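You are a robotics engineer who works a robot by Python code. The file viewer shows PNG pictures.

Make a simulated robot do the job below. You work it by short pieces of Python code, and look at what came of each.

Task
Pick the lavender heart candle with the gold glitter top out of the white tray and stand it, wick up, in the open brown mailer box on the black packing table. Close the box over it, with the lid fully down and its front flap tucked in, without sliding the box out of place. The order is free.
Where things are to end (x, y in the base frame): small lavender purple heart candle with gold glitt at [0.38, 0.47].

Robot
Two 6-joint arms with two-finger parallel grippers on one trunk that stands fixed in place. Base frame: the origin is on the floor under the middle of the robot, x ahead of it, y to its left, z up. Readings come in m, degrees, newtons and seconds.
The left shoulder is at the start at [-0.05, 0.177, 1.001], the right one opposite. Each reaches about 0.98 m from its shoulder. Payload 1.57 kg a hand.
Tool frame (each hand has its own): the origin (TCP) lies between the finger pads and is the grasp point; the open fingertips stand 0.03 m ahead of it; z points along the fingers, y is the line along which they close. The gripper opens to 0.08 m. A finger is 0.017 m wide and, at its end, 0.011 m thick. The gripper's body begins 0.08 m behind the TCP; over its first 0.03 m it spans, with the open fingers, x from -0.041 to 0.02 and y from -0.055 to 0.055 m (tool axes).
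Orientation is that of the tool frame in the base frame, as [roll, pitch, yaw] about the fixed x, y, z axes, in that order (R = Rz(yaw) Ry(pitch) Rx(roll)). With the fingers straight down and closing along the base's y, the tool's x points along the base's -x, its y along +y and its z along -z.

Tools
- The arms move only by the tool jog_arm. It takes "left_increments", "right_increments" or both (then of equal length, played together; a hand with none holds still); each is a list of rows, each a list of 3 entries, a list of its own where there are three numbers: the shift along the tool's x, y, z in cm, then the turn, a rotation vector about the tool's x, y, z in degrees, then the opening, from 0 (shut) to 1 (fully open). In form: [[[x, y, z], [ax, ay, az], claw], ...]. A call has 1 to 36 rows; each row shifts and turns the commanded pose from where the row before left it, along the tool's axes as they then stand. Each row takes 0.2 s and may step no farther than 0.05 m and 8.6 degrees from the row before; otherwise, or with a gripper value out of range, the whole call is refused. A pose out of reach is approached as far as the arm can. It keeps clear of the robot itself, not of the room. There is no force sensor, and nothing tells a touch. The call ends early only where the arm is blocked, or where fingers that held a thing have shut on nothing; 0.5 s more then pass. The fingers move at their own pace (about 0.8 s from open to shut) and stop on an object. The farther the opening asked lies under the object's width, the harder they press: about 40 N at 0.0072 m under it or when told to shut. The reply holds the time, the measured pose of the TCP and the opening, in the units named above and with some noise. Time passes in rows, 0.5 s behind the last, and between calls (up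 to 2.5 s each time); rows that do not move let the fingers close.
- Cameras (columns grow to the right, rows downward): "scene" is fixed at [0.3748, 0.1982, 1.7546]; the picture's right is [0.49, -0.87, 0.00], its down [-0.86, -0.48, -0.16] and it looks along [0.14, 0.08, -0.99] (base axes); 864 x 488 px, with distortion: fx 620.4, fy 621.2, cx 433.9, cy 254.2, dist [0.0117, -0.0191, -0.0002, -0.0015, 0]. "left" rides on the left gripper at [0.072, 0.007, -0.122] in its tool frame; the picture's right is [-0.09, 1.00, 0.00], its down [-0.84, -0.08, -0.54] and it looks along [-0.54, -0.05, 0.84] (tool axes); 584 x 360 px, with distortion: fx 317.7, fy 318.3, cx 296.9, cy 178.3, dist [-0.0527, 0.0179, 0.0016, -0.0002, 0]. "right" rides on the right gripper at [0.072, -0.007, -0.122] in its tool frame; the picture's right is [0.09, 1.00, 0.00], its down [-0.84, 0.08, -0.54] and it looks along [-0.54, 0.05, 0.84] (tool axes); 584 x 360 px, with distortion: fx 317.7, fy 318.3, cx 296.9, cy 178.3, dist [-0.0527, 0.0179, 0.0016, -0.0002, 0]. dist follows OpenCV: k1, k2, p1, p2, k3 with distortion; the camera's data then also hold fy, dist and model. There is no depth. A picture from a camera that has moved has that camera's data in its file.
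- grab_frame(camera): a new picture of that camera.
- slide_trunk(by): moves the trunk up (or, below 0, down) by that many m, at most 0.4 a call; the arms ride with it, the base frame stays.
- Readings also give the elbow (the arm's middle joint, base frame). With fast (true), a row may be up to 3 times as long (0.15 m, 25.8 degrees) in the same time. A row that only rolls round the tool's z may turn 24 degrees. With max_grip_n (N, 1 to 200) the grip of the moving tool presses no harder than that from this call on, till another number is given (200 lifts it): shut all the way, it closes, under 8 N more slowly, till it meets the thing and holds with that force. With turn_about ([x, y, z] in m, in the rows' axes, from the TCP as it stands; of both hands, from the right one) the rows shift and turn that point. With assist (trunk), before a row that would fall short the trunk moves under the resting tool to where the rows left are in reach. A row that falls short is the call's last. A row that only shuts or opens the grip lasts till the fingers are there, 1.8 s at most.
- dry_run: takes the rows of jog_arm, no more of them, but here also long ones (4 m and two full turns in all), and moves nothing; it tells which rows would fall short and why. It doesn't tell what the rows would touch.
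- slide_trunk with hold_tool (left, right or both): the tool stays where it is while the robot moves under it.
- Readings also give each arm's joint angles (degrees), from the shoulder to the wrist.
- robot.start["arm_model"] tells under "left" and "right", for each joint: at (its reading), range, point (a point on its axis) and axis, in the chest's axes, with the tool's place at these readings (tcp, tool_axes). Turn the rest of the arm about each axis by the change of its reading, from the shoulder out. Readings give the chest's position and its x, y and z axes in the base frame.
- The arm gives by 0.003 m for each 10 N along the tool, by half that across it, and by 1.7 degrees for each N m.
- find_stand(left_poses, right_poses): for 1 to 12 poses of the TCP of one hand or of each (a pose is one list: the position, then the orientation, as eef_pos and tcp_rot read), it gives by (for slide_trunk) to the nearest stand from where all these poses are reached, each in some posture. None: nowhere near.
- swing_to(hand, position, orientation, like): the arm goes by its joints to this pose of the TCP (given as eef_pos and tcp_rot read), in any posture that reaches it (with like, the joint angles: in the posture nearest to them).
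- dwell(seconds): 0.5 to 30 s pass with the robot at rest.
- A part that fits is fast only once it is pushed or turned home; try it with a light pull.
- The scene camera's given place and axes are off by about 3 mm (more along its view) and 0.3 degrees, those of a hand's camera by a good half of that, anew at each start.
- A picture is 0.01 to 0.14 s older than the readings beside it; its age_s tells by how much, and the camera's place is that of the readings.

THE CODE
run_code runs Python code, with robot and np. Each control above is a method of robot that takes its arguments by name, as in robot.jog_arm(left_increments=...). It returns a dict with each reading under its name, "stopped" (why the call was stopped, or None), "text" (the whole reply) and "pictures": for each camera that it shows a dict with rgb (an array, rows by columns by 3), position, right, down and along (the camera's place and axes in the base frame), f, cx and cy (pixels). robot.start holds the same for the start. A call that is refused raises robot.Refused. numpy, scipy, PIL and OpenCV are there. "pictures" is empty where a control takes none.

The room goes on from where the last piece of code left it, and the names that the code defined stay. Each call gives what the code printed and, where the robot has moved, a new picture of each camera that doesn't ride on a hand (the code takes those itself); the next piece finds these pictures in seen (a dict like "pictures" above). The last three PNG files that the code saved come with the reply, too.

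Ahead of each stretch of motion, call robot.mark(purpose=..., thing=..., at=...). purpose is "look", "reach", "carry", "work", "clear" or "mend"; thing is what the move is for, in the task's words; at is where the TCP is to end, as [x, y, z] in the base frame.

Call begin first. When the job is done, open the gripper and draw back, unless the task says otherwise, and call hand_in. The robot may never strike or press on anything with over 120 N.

Request:
begin()

```text
The code runs in /workdir/runs/start0.
t: 0.0
left_eef_pos: [0.3401, 0.4146, 1.094]
left_tcp_rot: [180.0, 0.0, 180.0]
left_gripper_width: 0.0801
left_joint angles: [34.6, 0.3, 0.0, 86.6, 4.4, 83.7, -34.8]
left_elbow: [-0.001, 0.177, 1.3412]
right_eef_pos: [0.5482, 0.0084, 1.163]
right_tcp_rot: [-180.0, 0.1, -180.0]
right_gripper_width: 0.08
right_joint angles: [-18.8, 43.2, 0.0, 48.8, -2.5, 82.7, 18.9]
right_elbow: [0.2034, -0.1023, 1.2186]
trunk travel left (down, up): [-0.283, 0.045]
chest position: [-0.0808, 0.0003, 1.0057]
chest axes: [[0.9909, 0.0004, -0.1343], [-0.0004, 1.0, 0.0], [0.1343, 0.0001, 0.9909]]
at 0 s; pictures: scene
```

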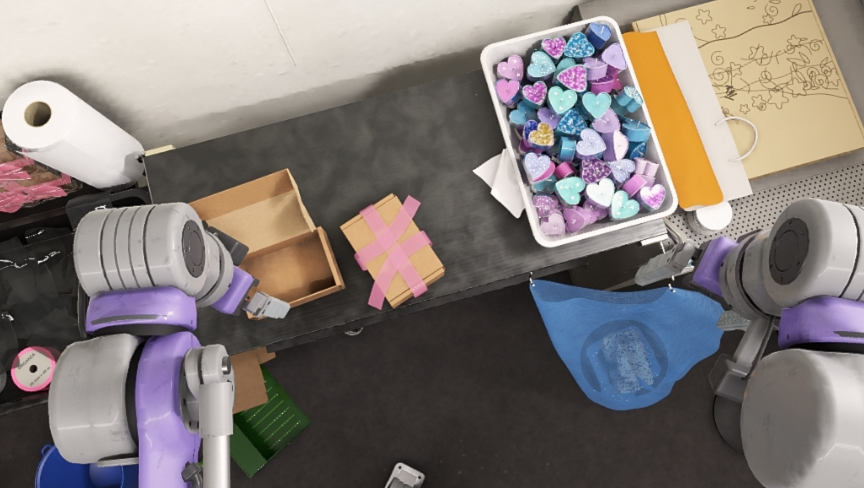

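```python
import cv2, json
from PIL import Image
print(robot.start.keys())
print(robot.start['text'])
print(robot.start['arm_model'])
P={}
for c in ['scene','left','right']:
    r=robot.grab_frame(camera=c)
    p=r['pictures'][c]; P[c]=p
    print({k:v for k,v in p.items() if k!='rgb'})
Image.fromarray(P['scene']['rgb']).resize((1728,976),Image.LANCZOS).save('s.png')
Image.fromarray(P['left']['rgb']).resize((1168,720),Image.LANCZOS).save('l.png')
Image.fromarray(P['right']['rgb']).resize((1168,720),Image.LANCZOS).save('r.png')
```

```text
dict_keys(['stopped', 'text', 't', 'left_eef_pos', 'left_tcp_rot', 'left_gripper_width', 'left_joint angles', 'left_elbow', 'right_eef_pos', 'right_tcp_rot', 'right_gripper_width', 'right_joint angles', 'right_elbow', 'trunk travel left (down, up)', 'chest position', 'chest axes', 'pictures', 'arm_model'])
t: 0.0
left_eef_pos: [0.3401, 0.4146, 1.094]
left_tcp_rot: [180.0, 0.0, 180.0]
left_gripper_width: 0.0801
left_joint angles: [34.6, 0.3, 0.0, 86.6, 4.4, 83.7, -34.8]
left_elbow: [-0.001, 0.177, 1.3412]
right_eef_pos: [0.5482, 0.0084, 1.163]
right_tcp_rot: [-180.0, 0.1, -180.0]
right_gripper_width: 0.08
right_joint angles: [-18.8, 43.2, 0.0, 48.8, -2.5, 82.7, 18.9]
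right_elbow: [0.2034, -0.1023, 1.2186]
trunk travel left (down, up): [-0.283, 0.045]
chest position: [-0.0808, 0.0003, 1.0057]
chest axes: [[0.9909, 0.0004, -0.1343], [-0.0004, 1.0, 0.0], [0.1343, 0.0001, 0.9909]]
{'left': {'at': [34.57, 0.26, 0.0, 86.59, 4.39, 83.65, -34.79], 'range': [[-129.0, 129.0], [-52.0, 84.0], [0.0, 0.0], [28.0, 167.0], [-164.0, 164.0], [-115.0, 115.0], [-172.0, 172.0]], 'point': [[0.03, 0.1766, -0.1619], [0.03, 0.1766, 0.0], [0.0304, 0.1768, 0.103], [0.0313, 0.1775, 0.3432], [0.2917, 0.3569, 0.362], [0.3741, 0.4136, 0.362], [0.3828, 0.4136, 0.2976]], 'axis': [[0.0, 0.0, 1.0], [0.0, 0.0, 0.0], [0.0, 0.0, 0.0], [0.0, 0.0, 0.0], [-0.8234, -0.5674, 0.0], [-0.5657, 0.821, -0.0766], [-0.1342, -0.0001, 0.991]], 'slides': [False, False, False, False, False, False, False], 'tcp': [0.4036, 0.4136, 0.144], 'tool_axes': [[-0.991, -0.0005, -0.1342], [-0.0004, 1.0, 0.0], [0.1342, 0.0001, -0.991]]}, 'right': {'at': [-18.78, 43.19, 0.0, 48.76, -2.5, 82.67, 18.91], 'range': [[-129.0, 129.0], [-52.0, 84.0], [0.0, 0.0], [28.0, 167.0], [-164.0, 164.0], [-115.0, 115.0], [-172.0, 172.0]], 'point': [[0.03, -0.1766, -0.1619], [0.03, -0.1766, 0.0], [0.0967, -0.1539, 0.0751], [0.2524, -0.1009, 0.2502], [0.4779, -0.0242, 0.4591], [0.5726, 0.0079, 0.4591], [0.5814, 0.008, 0.3946]], 'axis': [[0.0, 0.0, -1.0], [0.0, 0.0, 0.0], [0.0, 0.0, 0.0], [0.0, 0.0, 0.0], [0.9468, 0.3219, 0.0], [-0.3216, 0.9459, -0.0436], [0.1348, 0.0001, -0.9909]], 'slides': [False, False, False, False, False, False, False], 'tcp': [0.6023, 0.008, 0.2411], 'tool_axes': [[-0.9909, -0.0004, -0.1348], [-0.0005, 1.0, 0.0001], [0.1348, 0.0001, -0.9909]]}}
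{'position': array([0.3748, 0.1982, 1.7546]), 'right': array([ 0.4912, -0.871 ,  0.    ]), 'down': array([-0.8595, -0.4848, -0.1618]), 'along': array([ 0.1409,  0.0795, -0.9868]), 'f': 620.4, 'cx': 433.9, 'cy': 254.2, 'fy': 621.2, 'dist': array([ 0.0117, -0.0191, -0.0002, -0.0015,  0.    ]), 'model': 'radial', 'age_s': 0.095}
{'position': array([0.2679, 0.4203, 1.2157]), 'right': array([ 0.0898,  0.9959, -0.002 ]), 'down': array([ 0.8366, -0.0742,  0.5428]), 'along': array([ 0.5405, -0.0504, -0.8399]), 'f': 317.7, 'cx': 296.9, 'cy': 178.3, 'fy': 318.3, 'dist': array([-0.0527,  0.0179,  0.0016, -0.0002,  0.    ]), 'model': 'radial', 'age_s': 0.114}
{'position': array([0.4756, 0.0014, 1.2836]), 'right': array([-0.0928,  0.9957,  0.    ]), 'down': array([0.837 , 0.078 , 0.5416]), 'along': array([ 0.5393,  0.0503, -0.8406]), 'f': 317.7, 'cx': 296.9, 'cy': 178.3, 'fy': 318.3, 'dist': array([-0.0527,  0.0179,  0.0016, -0.0002,  0.    ]), 'model': 'radial', 'age_s': 0.11}
at 0 s; pictures: s.png, l.png, r.png
```

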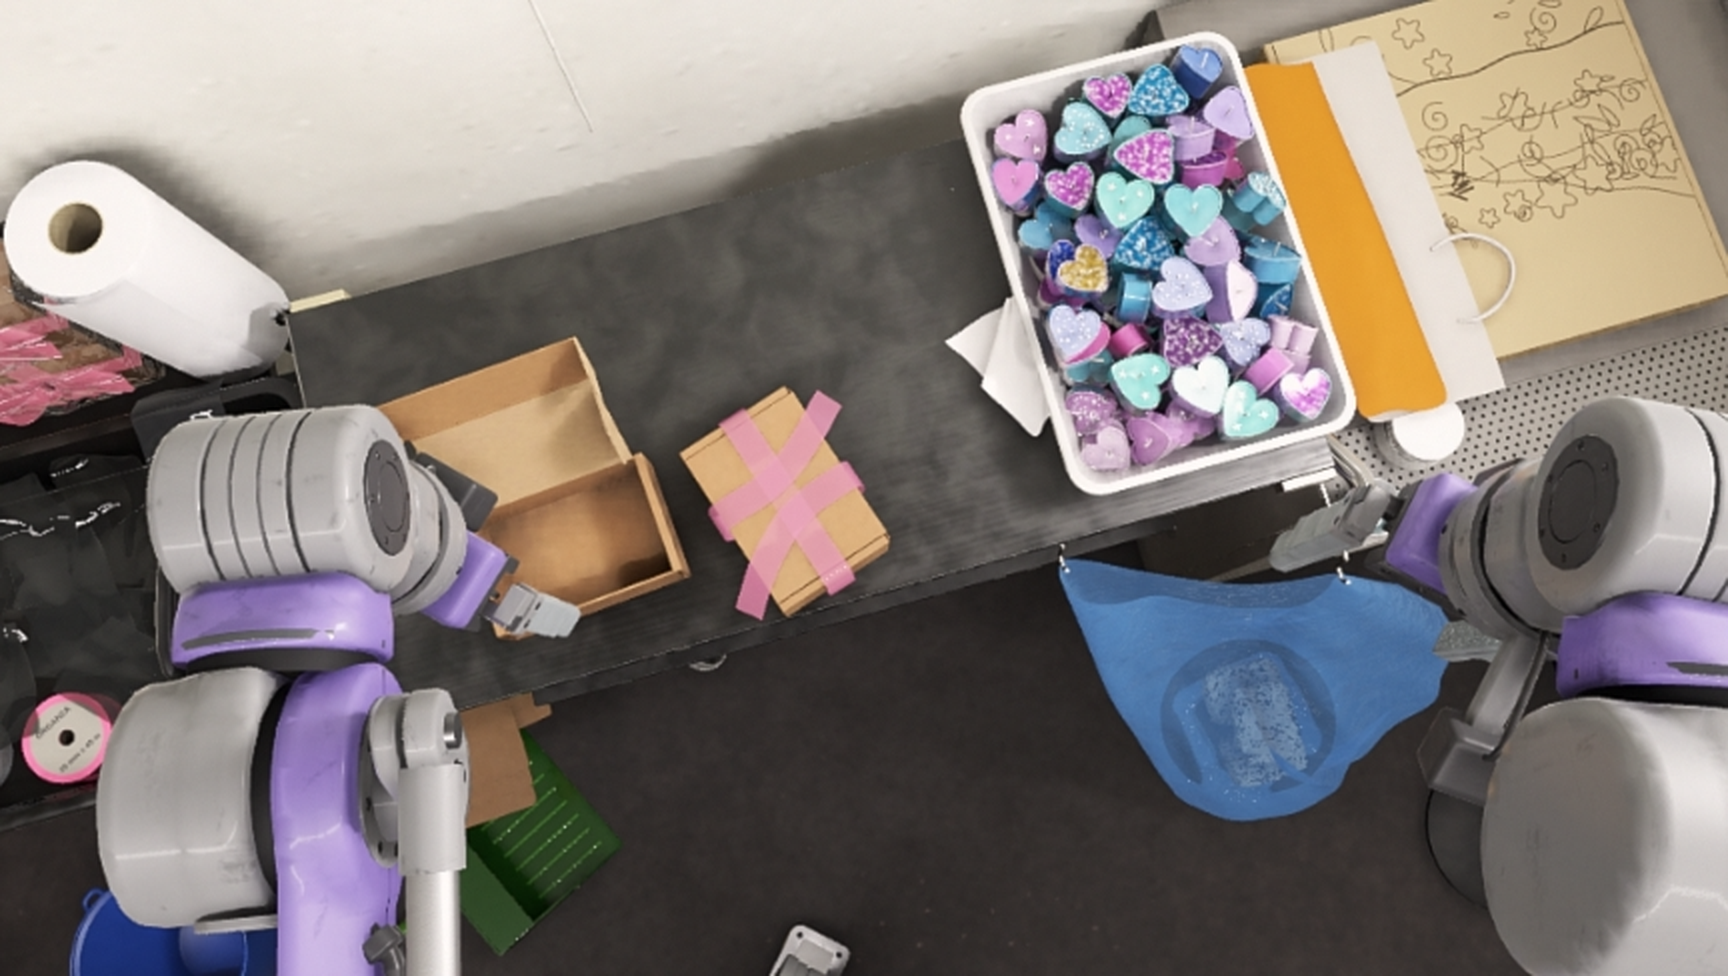

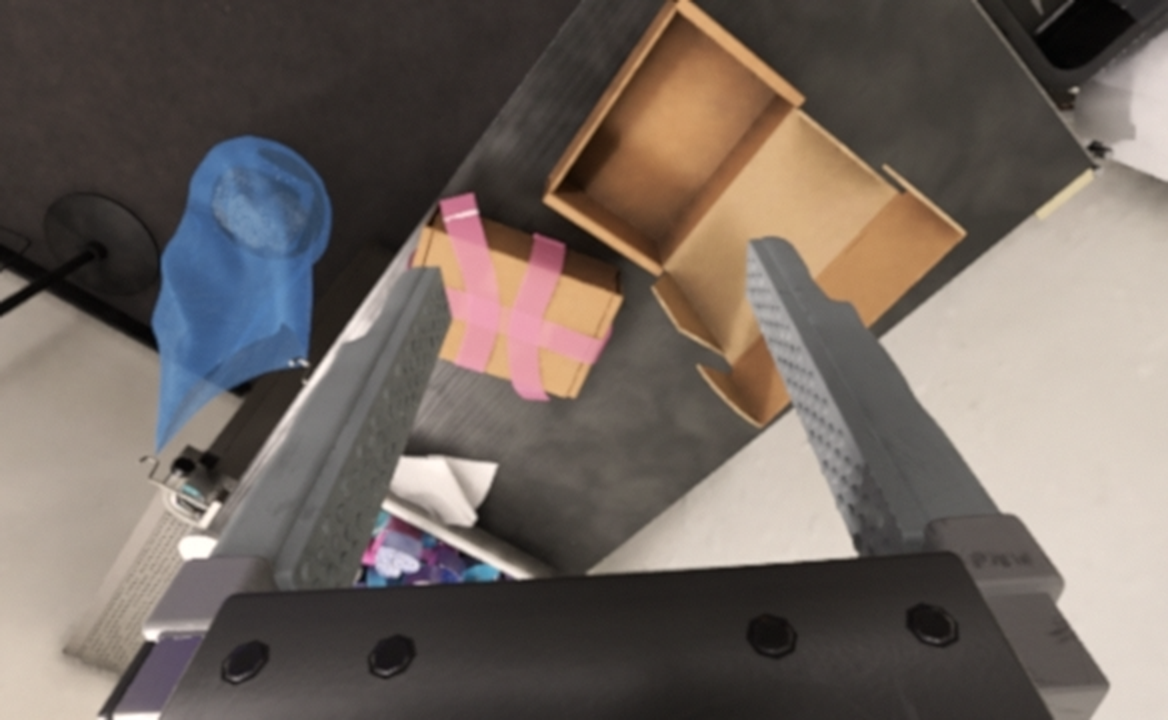

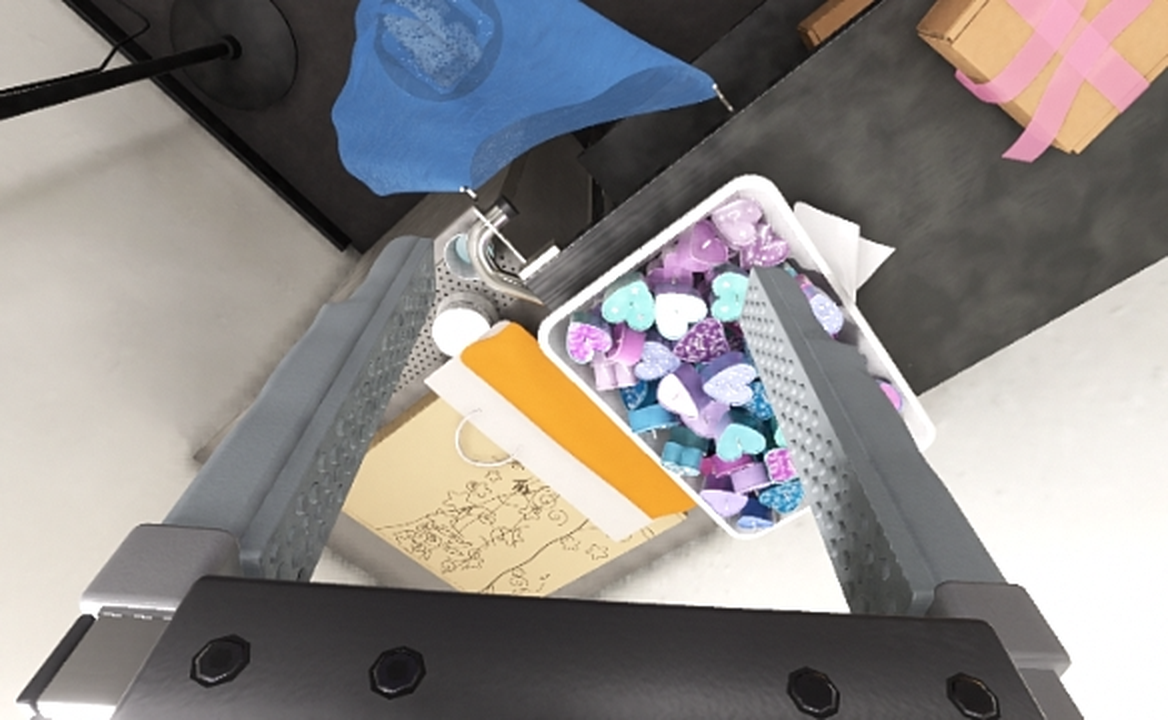

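```python
from scipy.spatial.transform import Rotation as Rot
from PIL import ImageDraw
def K(p): return np.array([[p['f'],0,p['cx']],[0,p.get('fy',p['f']),p['cy']],[0,0,1]])
def camR(p): return np.stack([p['right'],p['down'],p['along']],1)
def ray(p,uv):
    n=cv2.undistortPoints(np.array([[uv]],float),K(p),np.array(p['dist']))[0,0]
    d=camR(p)@np.array([n[0],n[1],1]); return np.array(p['position']),d/np.linalg.norm(d)
def atz(p,uv,z):
    o,d=ray(p,uv); return o+d*(z-o[2])/d[2]
def proj(p,X):
    X=np.atleast_2d(np.array(X,float)); c=(X-p['position'])@camR(p)
    return cv2.projectPoints(c,np.zeros(3),np.zeros(3),K(p),np.array(p['dist']))[0][:,0]
def tri(*obs):
    A=np.zeros((3,3));b=np.zeros(3)
    for p,uv in obs:
        o,d=ray(p,uv);M=np.eye(3)-np.outer(d,d);A+=M;b+=M@o
    X=np.linalg.solve(A,b)
    return X,[np.round(proj(p,X)[0]-uv,1) for p,uv in obs]
def zoom(p,x0,y0,x1,y1,s,name,grid=10,marks=None,lines=None,gamma=1.0):
    a=p['rgb'][y0:y1,x0:x1]
    if gamma!=1: a=(255*(a/255.)**gamma).astype(np.uint8)
    im=Image.fromarray(a).resize(((x1-x0)*s,(y1-y0)*s),Image.BICUBIC)
    d=ImageDraw.Draw(im)
    f=lambda u,v:((u-x0+.5)*s,(v-y0+.5)*s)
    if grid:
        for x in range(-(-x0//grid)*grid,x1,grid):
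            d.line([f(x,y0-1),f(x,y0+1)],fill='red'); d.text((f(x,0)[0]+2,8),str(x),fill='red')
            for y in range(-(-y0//grid)*grid,y1,grid):
                u,v=f(x,y); d.ellipse([u-1,v-1,u+1,v+1],fill='red')
        for y in range(-(-y0//grid)*grid,y1,grid):
            d.text((2,f(0,y)[1]-4),str(y),fill='red')
    if marks is not None:
        for m in marks:
            u,v=f(*m); d.ellipse([u-3,v-3,u+3,v+3],outline='lime')
    if lines is not None:
        for L in lines:
            d.line([f(*m) for m in L],fill='lime')
    im.save(name)
zoom(P['scene'],170,150,370,330,6,'a.png')
zoom(P['left'],260,0,500,220,5,'b.png')
zoom(P['scene'],500,90,600,190,10,'c.png')
```

```text
at 0 s; pictures: a.png, b.png, c.png
```

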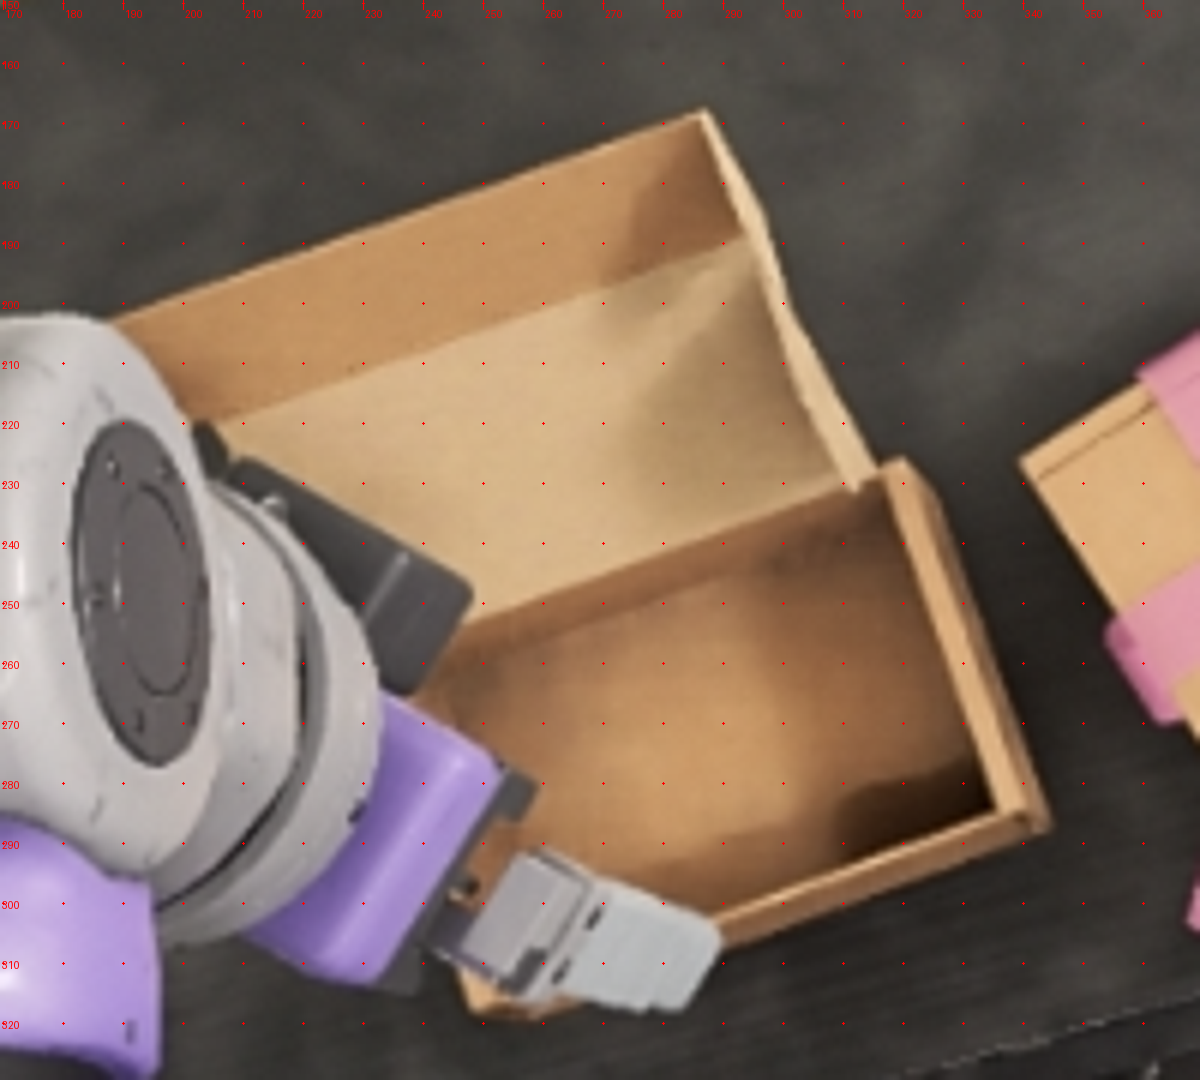

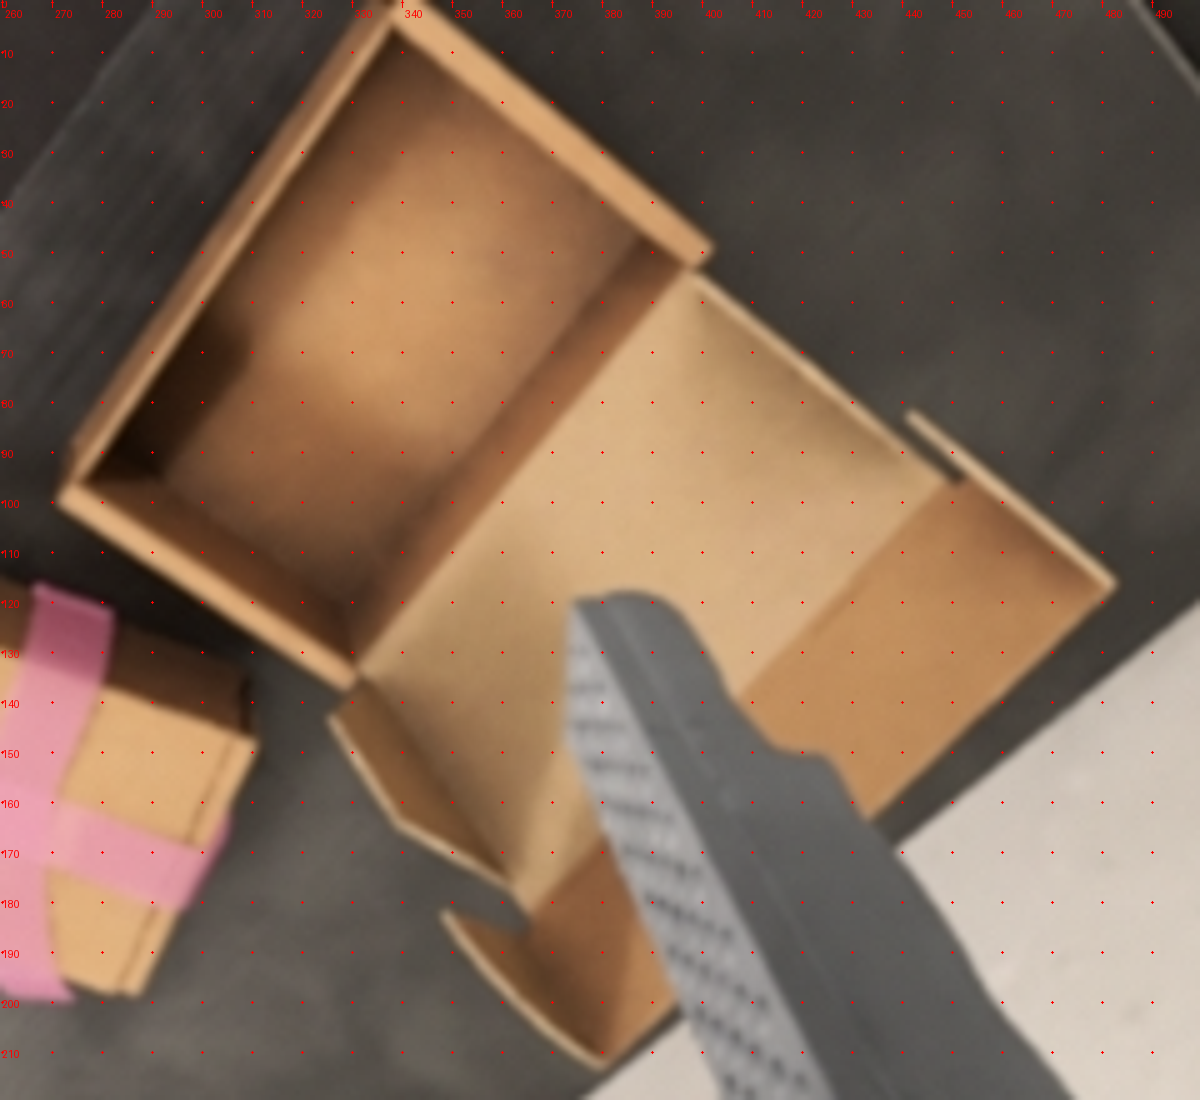

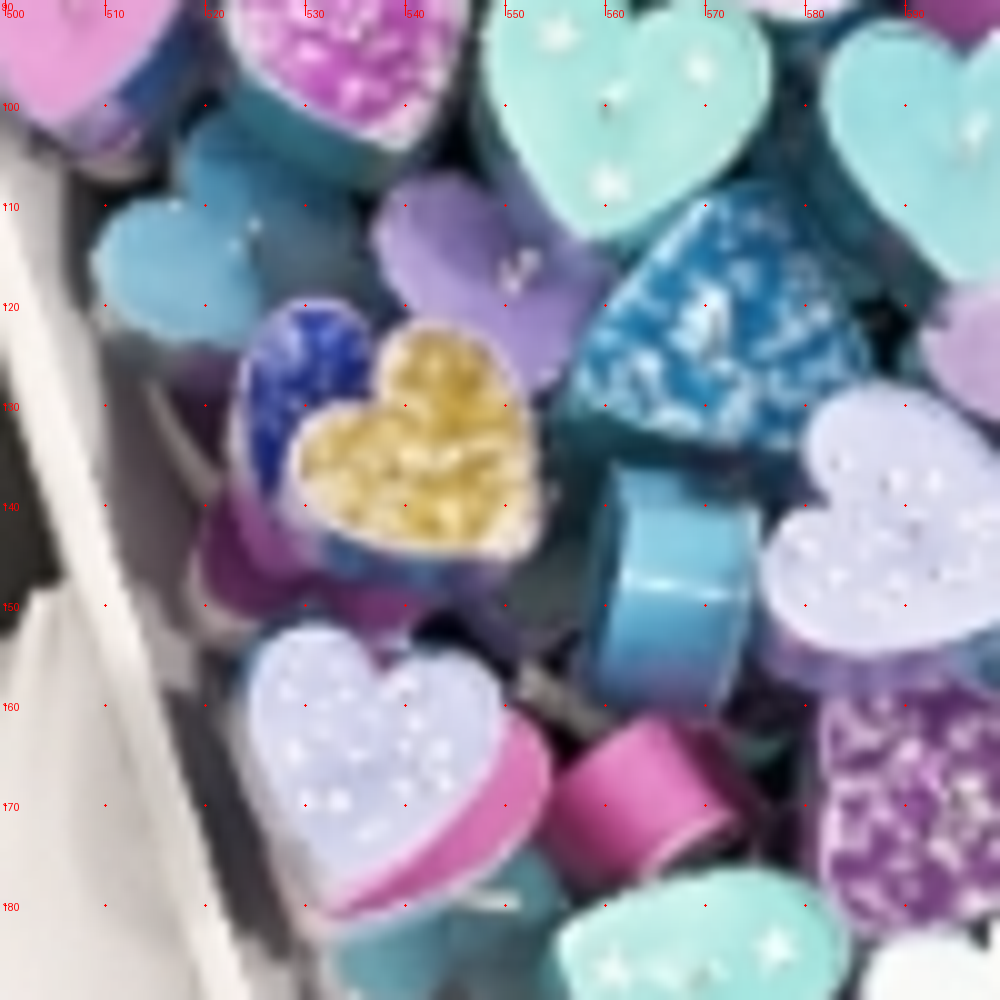

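```python
S,L,R_=P['scene'],P['left'],P['right']
np.set_printoptions(precision=4,suppress=True)
for n,a,b in [('front right outer top',(340,284.5),(271,99)),('front right inner top',(335.5,284.3),(276.5,96)),('back right outer top',(320,225.5),(329,138)),('flap tip right',(287,167.5),(380,213)),('fold right',(294.5,188.5),(365,185)),('front right bottom',(344.5,287),(274,87))]:
    print(n,*tri((S,a),(L,b)))
zoom(S,470,10,690,250,5,'a.png')
zoom(R_,260,80,480,280,5,'b.png')
zoom(L,170,210,300,310,9,'c.png')
```

```text
front right outer top [0.3982 0.3743 0.8221] [array([-0.1, -0.2]), array([-0.2, -0.2])]
front right inner top [0.3955 0.3812 0.8194] [array([-0.2, -0.5]), array([-0.5, -0.4])]
back right outer top [0.4607 0.4469 0.8212] [array([0.2, 0.4]), array([0.4, 0.2])]
flap tip right [0.4958 0.4925 0.9451] [array([1.1, 0.9]), array([1.7, 0.5])]
fold right [0.4802 0.4807 0.9116] [array([0.5, 0.5]), array([0.8, 0.3])]
front right bottom [0.3991 0.3753 0.77  ] [array([0. , 0.2]), array([0.2, 0.2])]
at 0 s; pictures: a.png, b.png, c.png
```

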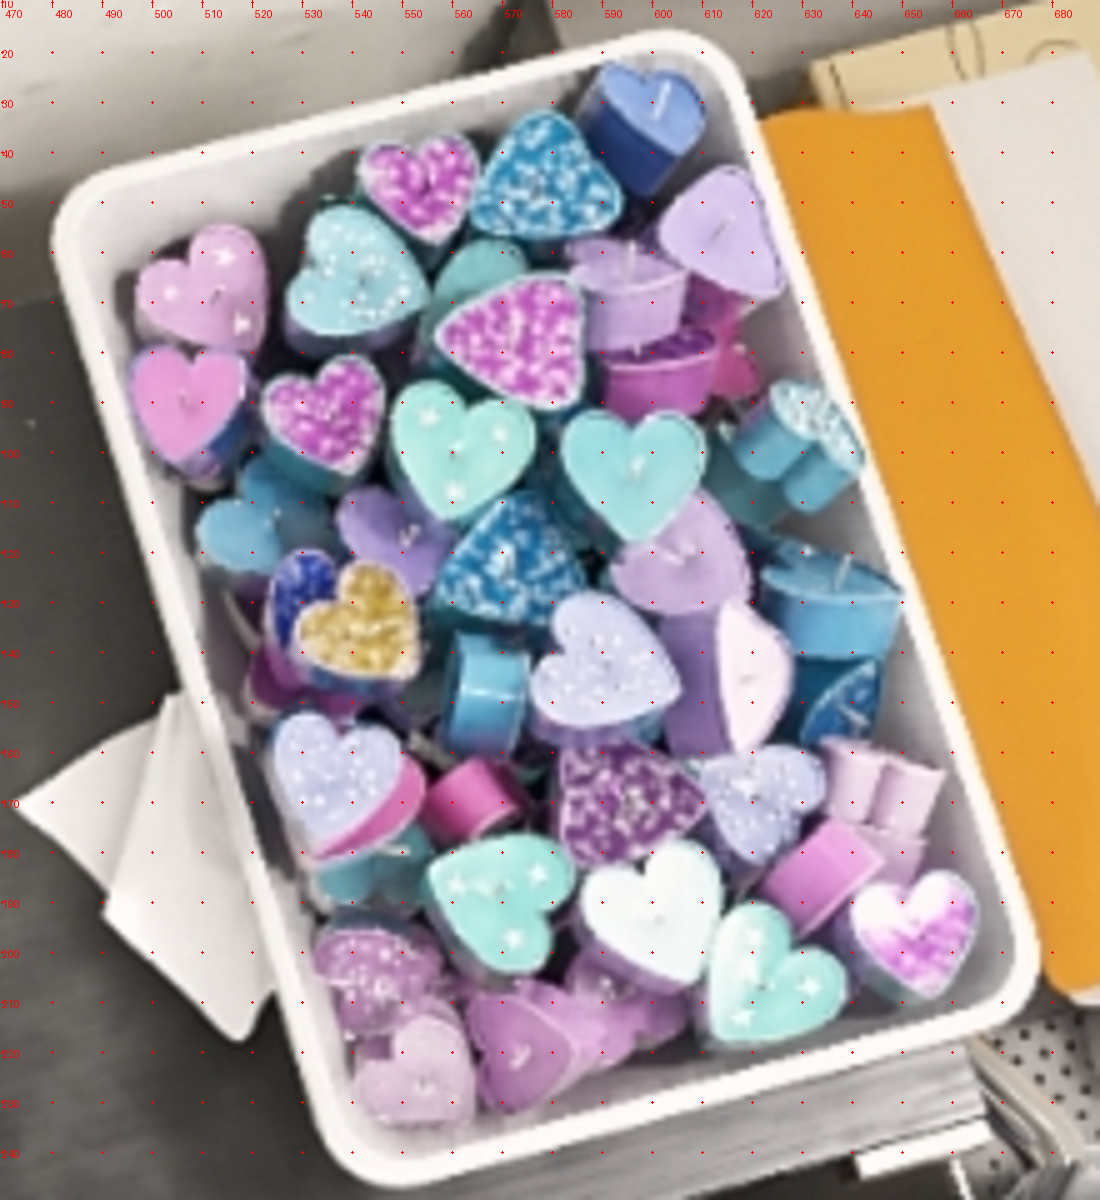

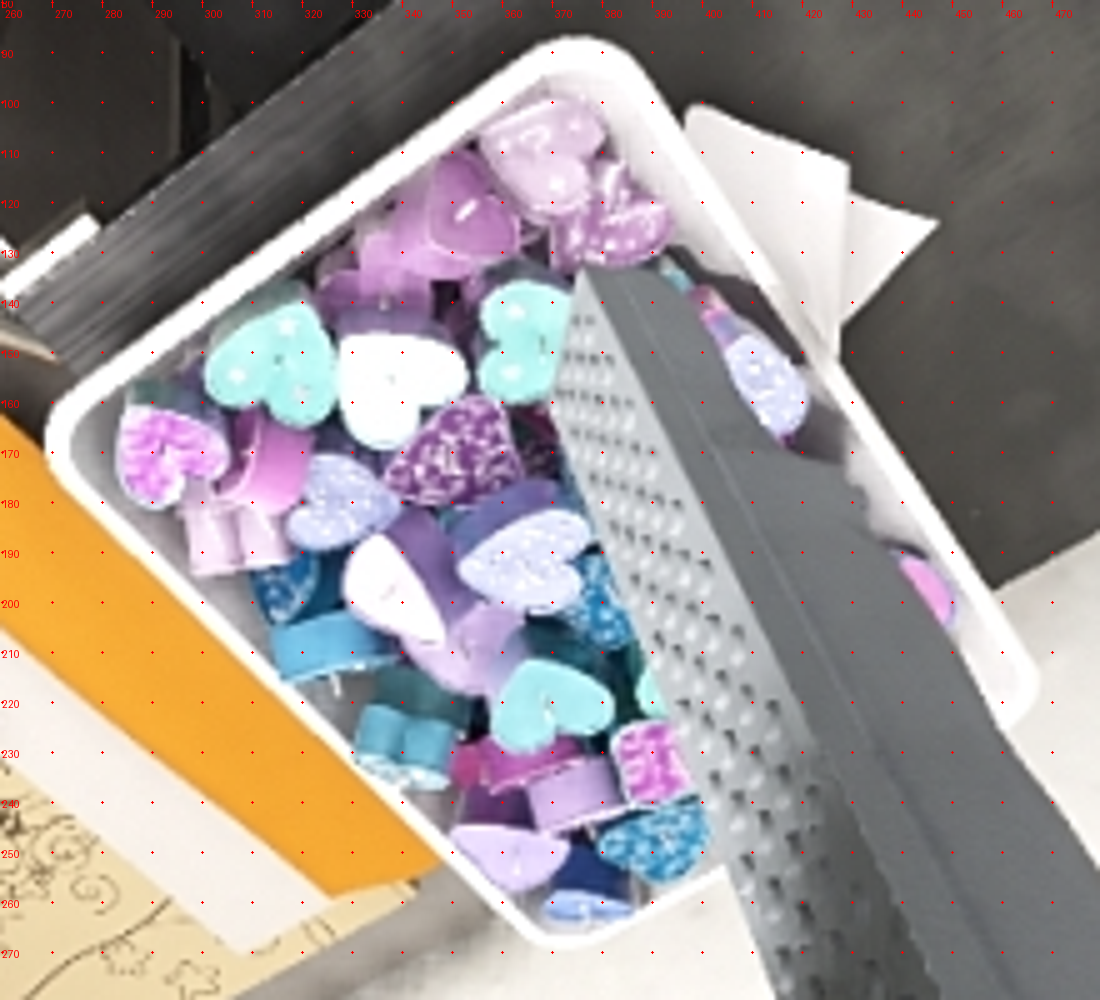

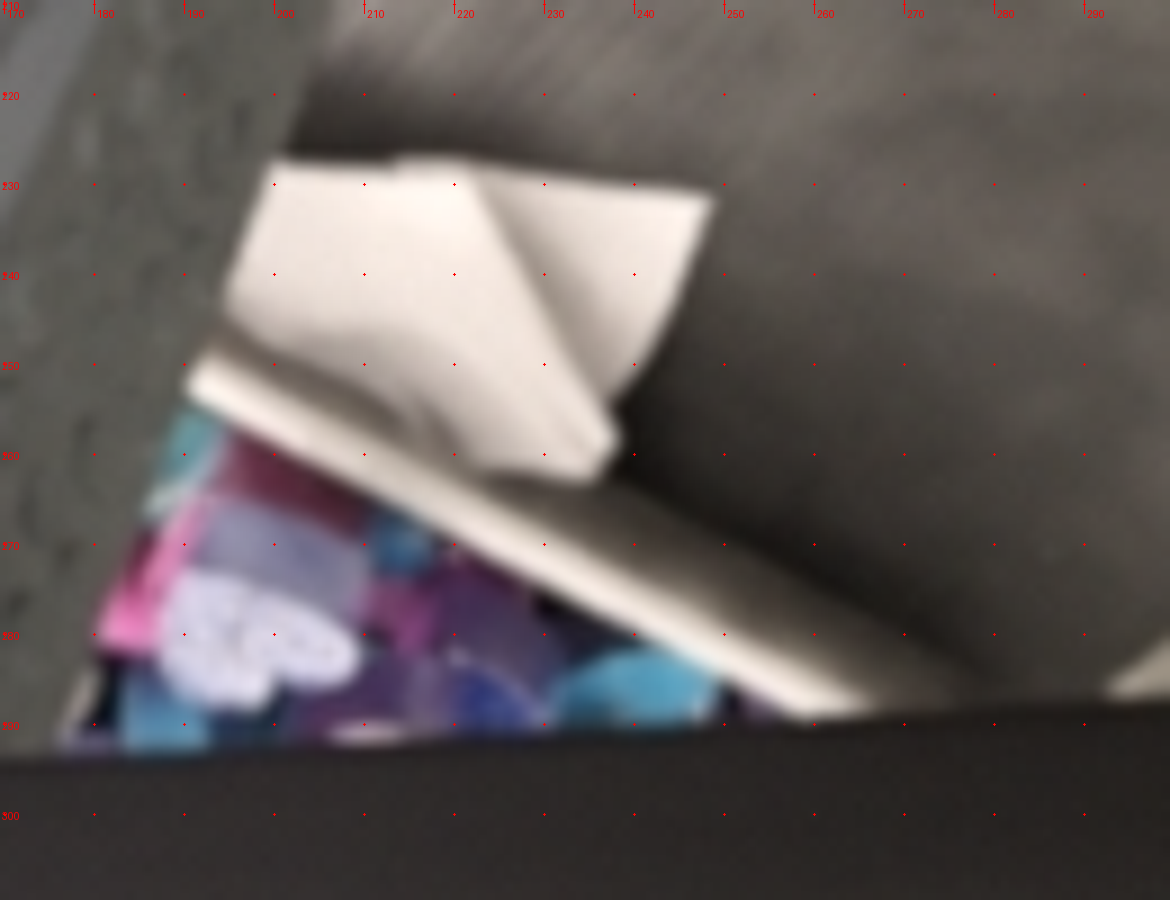

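```python
for n,a,b in [('lav tip',(605.5,146.5),(351,194)),('white heart wick',(601,193),(338,155)),('mint wick',(597,103),(369.5,220)),('lav left center',(536,165),(412,157)),('paper tip',(473,170),(447,123.5)),('mint star',(620.5,197),(321,156)),('pink',(651,197),(292,170))]:
    print(n,*tri((S,a),(R_,b)))
print('lav left',*tri((S,(537.5,165)),(L,(197,280.5))))
print('paper tip',*tri((S,(473,170)),(L,(248.5,231.5))))
for z in [0.84,0.86,0.88,0.9]:
    X=atz(S,(541,135),z); print(z,X,proj(L,X),proj(R_,X))
for z in [0.821]:
    for n,uv in [('FR',(271,99)),('BR',(329,138)),('BL',(402.5,49)),('BLi',(397,53.5)),('FLi',(338,6)),('FRi',(276.5,96)),('BRi',(331,132.5))]:
        print(n,atz(L,uv,z))
for uv in [(144,155),(480,70),(230,355),(660,240),(530,270)]:
    print(uv,atz(S,uv,0.77))
for uv in [(480,52),(610,14),(678,208),(542,247)]:
    print(uv,atz(S,uv,0.86))
```

```text
lav tip [0.7816 0.1237 0.8409] [array([ 0.7, -0.4]), array([ 0.4, -0.5])]
white heart wick [0.7216 0.0939 0.8166] [array([ 0.6, -0.4]), array([ 0.4, -0.5])]
mint wick [0.837  0.1677 0.8406] [array([-0.,  0.]), array([ 0., -0.])]
lav left center [0.6987 0.2037 0.8488] [array([-0.3,  0.3]), array([-0.2,  0.4])]
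paper tip [0.6732 0.2918 0.7545] [array([-0.2,  0.2]), array([-0.1,  0.3])]
mint star [0.7296 0.0653 0.8143] [array([-0.6,  0.4]), array([-0.3,  0.6])]
pink [0.7558 0.0214 0.8169] [array([ 2.1, -0.8]), array([ 1.4, -1.4])]
lav left [0.7018 0.2026 0.847 ] [array([-0.4, -0.7]), array([-0.6, -0.4])]
paper tip [0.6708 0.2907 0.7635] [array([0. , 0.2]), array([0.1, 0.1])]
0.84 [0.7486 0.2193 0.84  ] [[212.8543 293.2536]] [[410.7862 181.4772]]
0.86 [0.7404 0.2189 0.86  ] [[209.0907 299.73  ]] [[415.651  184.0623]]
0.88 [0.7322 0.2184 0.88  ] [[205.0448 306.6939]] [[420.9292 186.8691]]
0.9 [0.7241 0.2179 0.9   ] [[200.6839 314.2019]] [[426.6755 189.9271]]
FR [0.3989 0.3744 0.821 ]
BR [0.4605 0.4463 0.821 ]
BL [0.3515 0.5376 0.821 ]
BLi [0.3561 0.5314 0.821 ]
FLi [0.2995 0.4624 0.821 ]
FRi [0.3956 0.3819 0.821 ]
BRi [0.4525 0.4493 0.821 ]
(144, 155) [0.4251 0.774  0.77  ]
(480, 70) [0.8279 0.3643 0.77  ]
(230, 355) [0.22   0.4766 0.77  ]
(660, 240) [ 0.7149 -0.0291  0.77  ]
(530, 270) [0.5687 0.1308 0.77  ]
(480, 52) [0.8124 0.3632 0.86  ]
(610, 14) [0.9675 0.217  0.86  ]
(678, 208) [ 0.7402 -0.0104  0.86  ]
(542, 247) [0.5896 0.1376 0.86  ]
at 0 s; pictures: none, as the robot has not moved
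```

```python
def show(r): print(r['text'])
for yaw in [180,150,210]:
    r=robot.find_stand(left_poses=[[0.745,0.219,0.86,180,0,yaw],[0.745,0.219,0.95,180,0,yaw],[0.38,0.46,0.80,180,0,yaw]]); show(r)
r=robot.find_stand(right_poses=[[0.745,0.219,0.86,180,0,180]]); show(r)
r=robot.find_stand(right_poses=[[0.38,0.46,0.85,180,0,180]]); show(r)
r=robot.dry_run(left_increments=[[[-40.5,-19.6,14],[0,0,0],1],[[0,0,9],[0,0,0],1]]); show(r)
print([m for m in dir(robot) if not m.startswith('_')])
```

```text
by: None
by: None
by: None
by: None
by: None
left hand would fall short: row 1, 2 (row 1: the arm is stretched; short by 0.087 m and 0.0 degrees; no clear posture reaches the last pose from here; it does with the tool turned by [0.0, -30.0, 0.0] degrees about the base axes; with assist the robot looks for a place from which the rows are in reach)
['Refused', 'start']
at 0 s; pictures: scene
```

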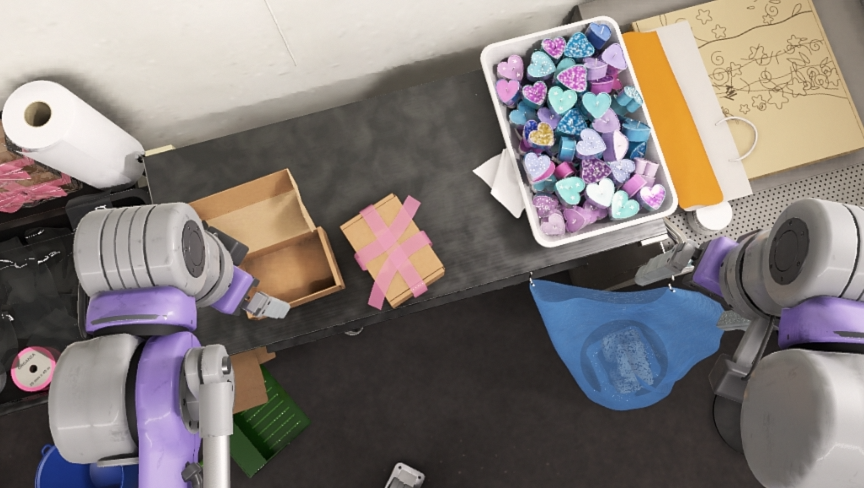

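```python
R0=np.diag([-1.,1,-1])
def Rz(a): return Rot.from_euler('z',a,degrees=True).as_matrix()
def Ry(a): return Rot.from_euler('y',a,degrees=True).as_matrix()
def Rx(a): return Rot.from_euler('x',a,degrees=True).as_matrix()
def rpy(R): return Rot.from_matrix(R).as_euler('xyz',degrees=True)
def fromrpy(e): return Rot.from_euler('xyz',e,degrees=True).as_matrix()
def pose(p,R): return [float(x) for x in list(p)+list(rpy(R))]
for lean in [5,10,15,20,25,30,35]:
    Rr=Rz(3)@Ry(-lean)@R0
    print(lean,[robot.find_stand(left_poses=[pose(p,Rr)])['text'] for p in ([0.745,0.219,0.86],[0.73,0.219,0.93],[0.38,0.46,0.80],[0.38,0.46,0.9])])
for p in ([0.38,0.46,0.80],[0.38,0.46,0.85],[0.38,0.46,0.95]):
    print(robot.find_stand(left_poses=[pose(p,R0)])['text'])
for lean in [10,20,30,45,60,75,90]:
    Rr=Rz(56)@Ry(-lean)@R0
    print('R',lean,[robot.find_stand(right_poses=[pose(p,Rr)])['text'] for p in ([0.38,0.46,0.85],[0.45,0.46,0.81],[0.33,0.40,0.80])])
```

```text
5 ['by: None', 'by: None', 'by: 0.0', 'by: 0.0']
10 ['by: None', 'by: None', 'by: 0.0', 'by: 0.0']
15 ['by: None', 'by: None', 'by: 0.0', 'by: 0.0']
20 ['by: None', 'by: 0.0', 'by: 0.0', 'by: 0.0']
25 ['by: 0.0', 'by: 0.0', 'by: 0.0', 'by: 0.0']
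30 ['by: 0.0', 'by: 0.0', 'by: 0.0', 'by: 0.0']
35 ['by: 0.0', 'by: 0.0', 'by: 0.0', 'by: 0.0']
by: 0.0
by: 0.0
by: 0.0
R 10 ['by: None', 'by: None', 'by: 0.0']
R 20 ['by: None', 'by: None', 'by: 0.0']
R 30 ['by: None', 'by: 0.0', 'by: 0.0']
R 45 ['by: 0.0', 'by: 0.0', 'by: 0.0']
R 60 ['by: 0.0', 'by: 0.0', 'by: 0.0']
R 75 ['by: 0.0', 'by: 0.0', 'by: 0.0']
code6:16: UserWarning: Gimbal lock detected. Setting third angle to zero since it is not possible to uniquely determine all angles.
  print('R',lean,[robot.find_stand(right_poses=[pose(p,Rr)])['text'] for p in ([0.38,0.46,0.85],[0.45,0.46,0.81],[0.33,0.40,0.80])])
R 90 ['by: 0.0', 'by: -0.1', 'by: 0.0']
at 0 s; pictures: scene
```

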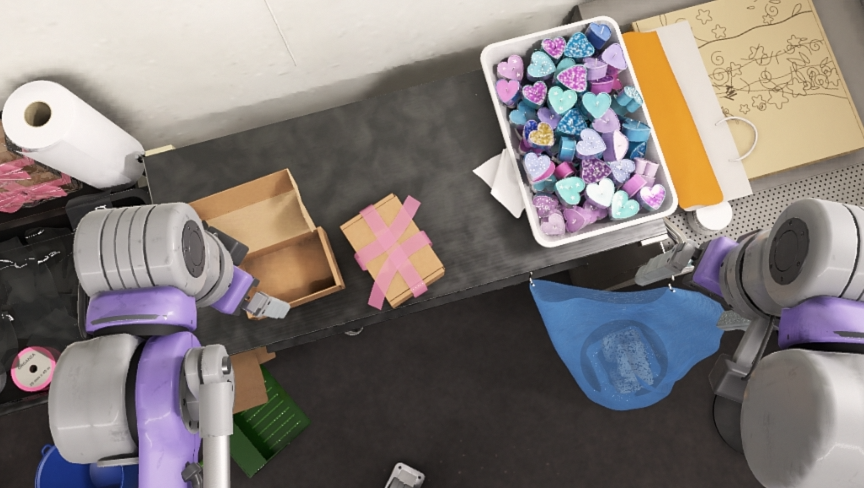

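```python
def avg(cam,n=6):
    ps=[robot.grab_frame(camera=cam)['pictures'][cam] for i in range(n)]
    p=dict(ps[-1]); p['rgb']=np.mean([q['rgb'] for q in ps],0).round().astype(np.uint8)
    for k in ['position','right','down','along']:
        p[k]=np.mean([q[k] for q in ps],0)
    return p
S0=avg('scene');L0=avg('left');Rr0=avg('right')
def ortho(p,c,ex,ey,w,h,res,name=None,grid=0.01):
    # picture right = ex, picture down = ey
    c=np.array(c,float);ex=np.array(ex,float);ey=np.array(ey,float)
    nx,ny=int(w/res),int(h/res)
    a,b=np.meshgrid((np.arange(nx)-nx/2)*res,(np.arange(ny)-ny/2)*res)
    X=c+a[...,None]*ex+b[...,None]*ey
    q=(X.reshape(-1,3)-p['position'])@camR(p); x=q[:,0]/q[:,2];y=q[:,1]/q[:,2];r2=x*x+y*y
    k1,k2,p1,p2,k3=p['dist'];rad=1+k1*r2+k2*r2*r2
    u=p['f']*(x*rad+2*p1*x*y+p2*(r2+2*x*x))+p['cx'];v=p['fy']*(y*rad+p1*(r2+2*y*y)+2*p2*x*y)+p['cy']
    im=cv2.remap(p['rgb'],u.reshape(ny,nx).astype(np.float32),v.reshape(ny,nx).astype(np.float32),cv2.INTER_CUBIC)
    if grid:
        for i in range(-30,31):
            for j in range(-30,31):
                cv2.circle(im,(int(nx/2+i*grid/res),int(ny/2+j*grid/res)),3 if i==j==0 else 1,(255,0,0),-1)
    if name: Image.fromarray(im).save(name)
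    return im
ortho(S0,[0.745,0.219,0.85],[0,-1,0],[-1,0,0],0.14,0.14,0.00014,'a.png')
zoom(L0,260,0,500,220,5,'b.png',gamma=0.7)
```

```text
at 0 s; pictures: a.png, b.png
```

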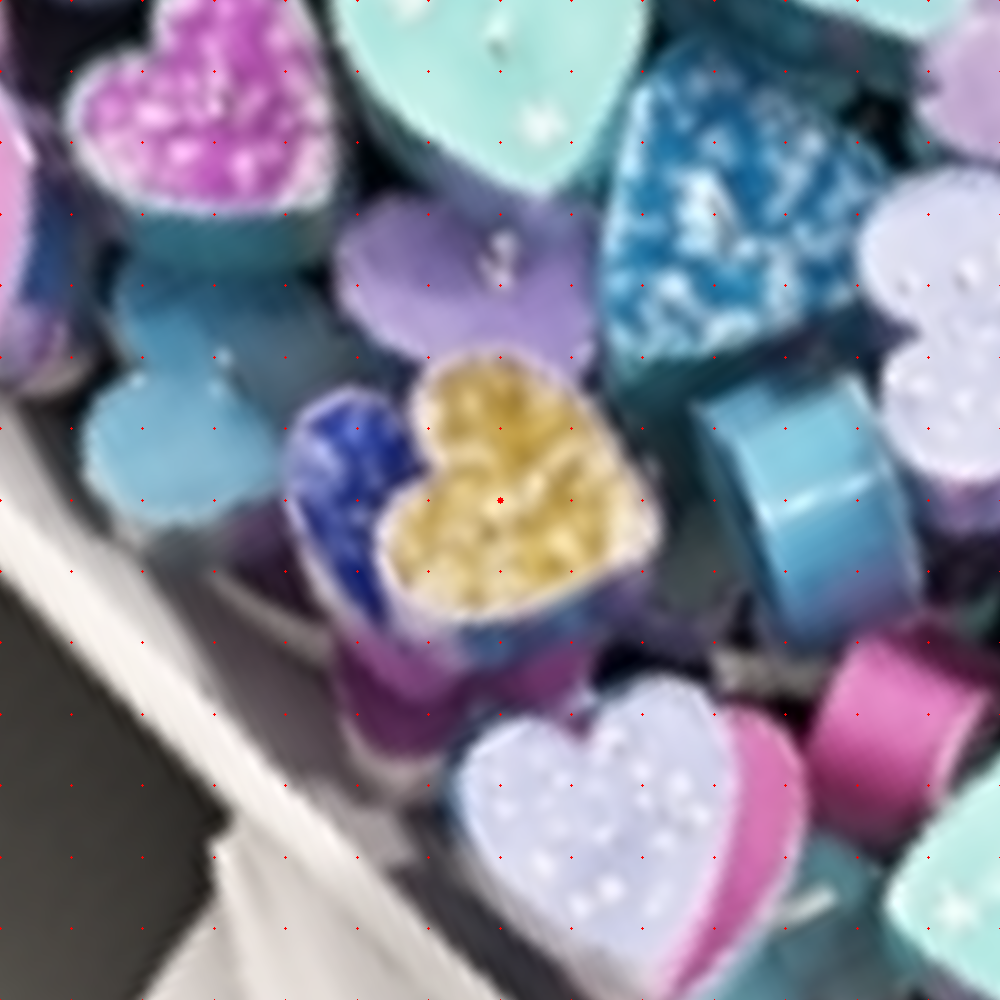

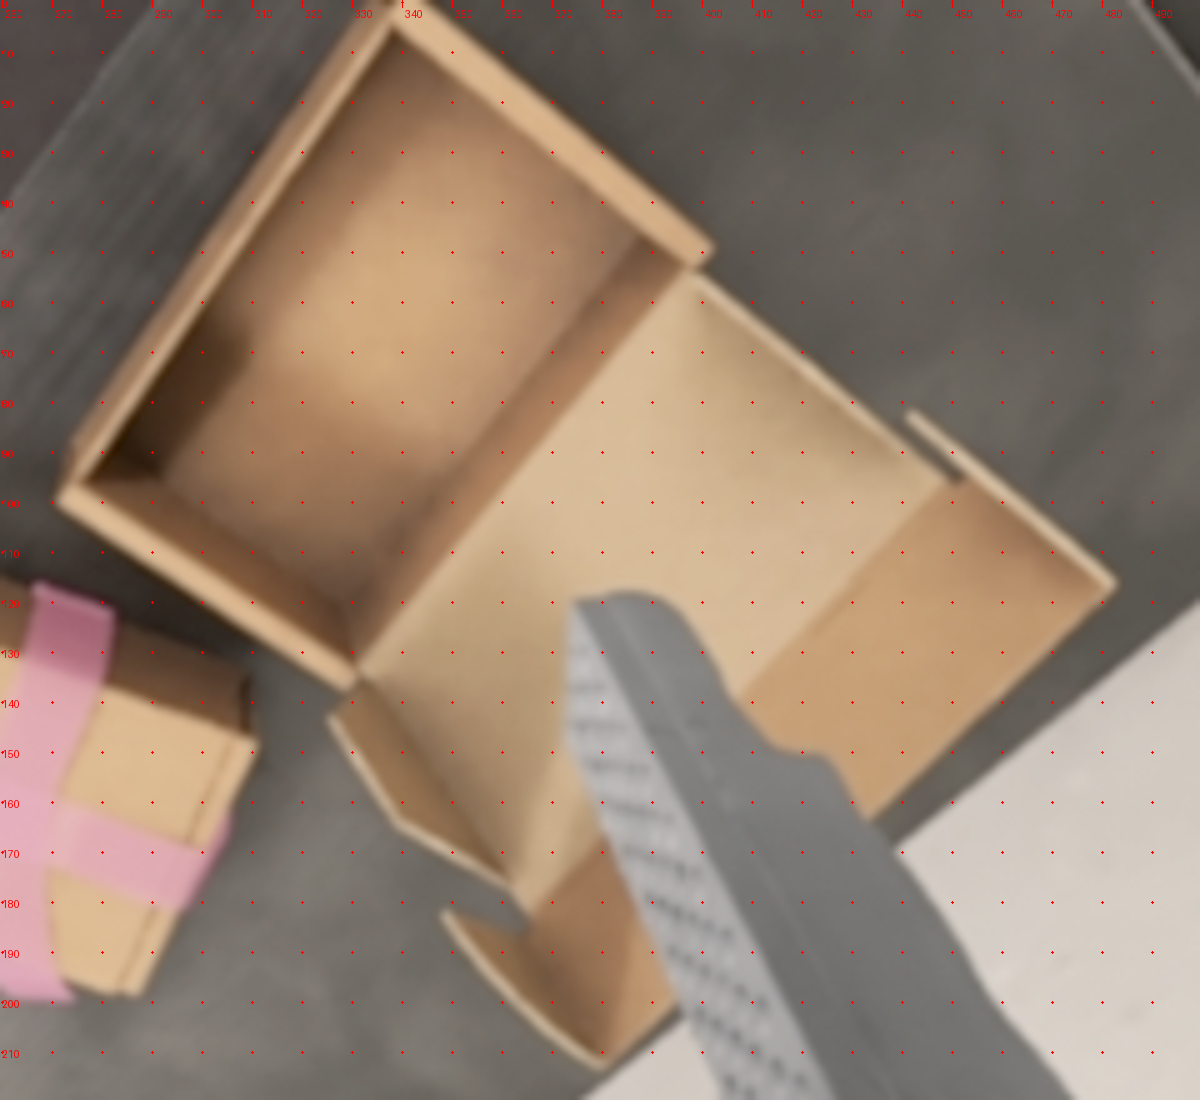

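```python
from scipy.spatial.transform import Slerp
from scipy.interpolate import PchipInterpolator, CubicSpline
cmd={h:[np.array(robot.start[h+'_eef_pos'],float),fromrpy(robot.start[h+'_tcp_rot']),1.0] for h in ['left','right']}
last=robot.start
def torows(h,poses):
    p,R,g=cmd[h]; rows=[]
    for q,Q,gg in poses:
        rows.append([[float(x) for x in R.T@(q-p)*100],[float(x) for x in Rot.from_matrix(R.T@Q).as_rotvec(degrees=True)],float(np.clip(gg,0,1))]); p,R=q,Q
    return rows
def plan(h,wps,step=0.04,astep=7.0,n=None,start=None,ease=True):
    # smooth path through waypoints (p,R,g)
    W=[start or cmd[h]]+[[np.array(w[0],float),w[1],w[2]] for w in wps]
    d=[max(np.linalg.norm(b[0]-a[0])/step,np.degrees(Rot.from_matrix(a[1].T@b[1]).magnitude())/astep,1e-3) for a,b in zip(W[:-1],W[1:])]
    s=np.r_[0,np.cumsum(d)]
    fp=PchipInterpolator(s,np.array([w[0] for w in W])); fr=Slerp(s,Rot.from_matrix([w[1] for w in W])); 
    if n is None: n=max(2,int(np.ceil(s[-1]*(1.3 if ease else 1.0))))
    t=np.arange(1,n+1)/n
    if ease:
        a=0.2; vm=1/(1-a)
        t=np.where(t<a,vm*t*t/(2*a),np.where(t>1-a,1-vm*(1-t)**2/(2*a),vm*(t-a/2)))
    t=np.clip(t*s[-1],0,s[-1])
    return [[fp(x),fr(x).as_matrix(),float(np.interp(x,s,[w[2] for w in W]))] for x in t]
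def dry(left=None,right=None):
    kw={}
    if left: kw['left_increments']=torows('left',left)
    if right: kw['right_increments']=torows('right',right)
    print('dry:',robot.dry_run(**kw)['text'])
def go(left=None,right=None,**kw):
    global last
    if left: kw['left_increments']=torows('left',left)
    if right: kw['right_increments']=torows('right',right)
    r=robot.jog_arm(**kw); last=r
    for h,ps in (('left',left),('right',right)):
        if ps:
            if r['stopped']: cmd[h]=[np.array(r[h+'_eef_pos']),fromrpy(r[h+'_tcp_rot']),ps[-1][2]]
            else: cmd[h]=list(ps[-1])
            print(h,'rows',len(ps),'err mm',np.round((np.array(r[h+'_eef_pos'])-ps[-1][0])*1000,1),'deg',np.round(Rot.from_matrix(fromrpy(r[h+'_tcp_rot'])@ps[-1][1].T).as_rotvec(degrees=True),2))
    print(r['stopped']); print(r['text']); return r
Rg=Rz(-17)@Ry(-27)@R0
C=np.array([0.745,0.219,0.845])
pre=C-0.105*Rg[:,2]
ps=plan('left',[[pre,Rg,0.8]]); print(pre,len(ps))
dry(ps+[[C-0.02*Rg[:,2],Rg,0.8]])
```

```text
[0.6994 0.2329 0.9386] 15
dry: every row is in reach
at 0 s; pictures: scene
```

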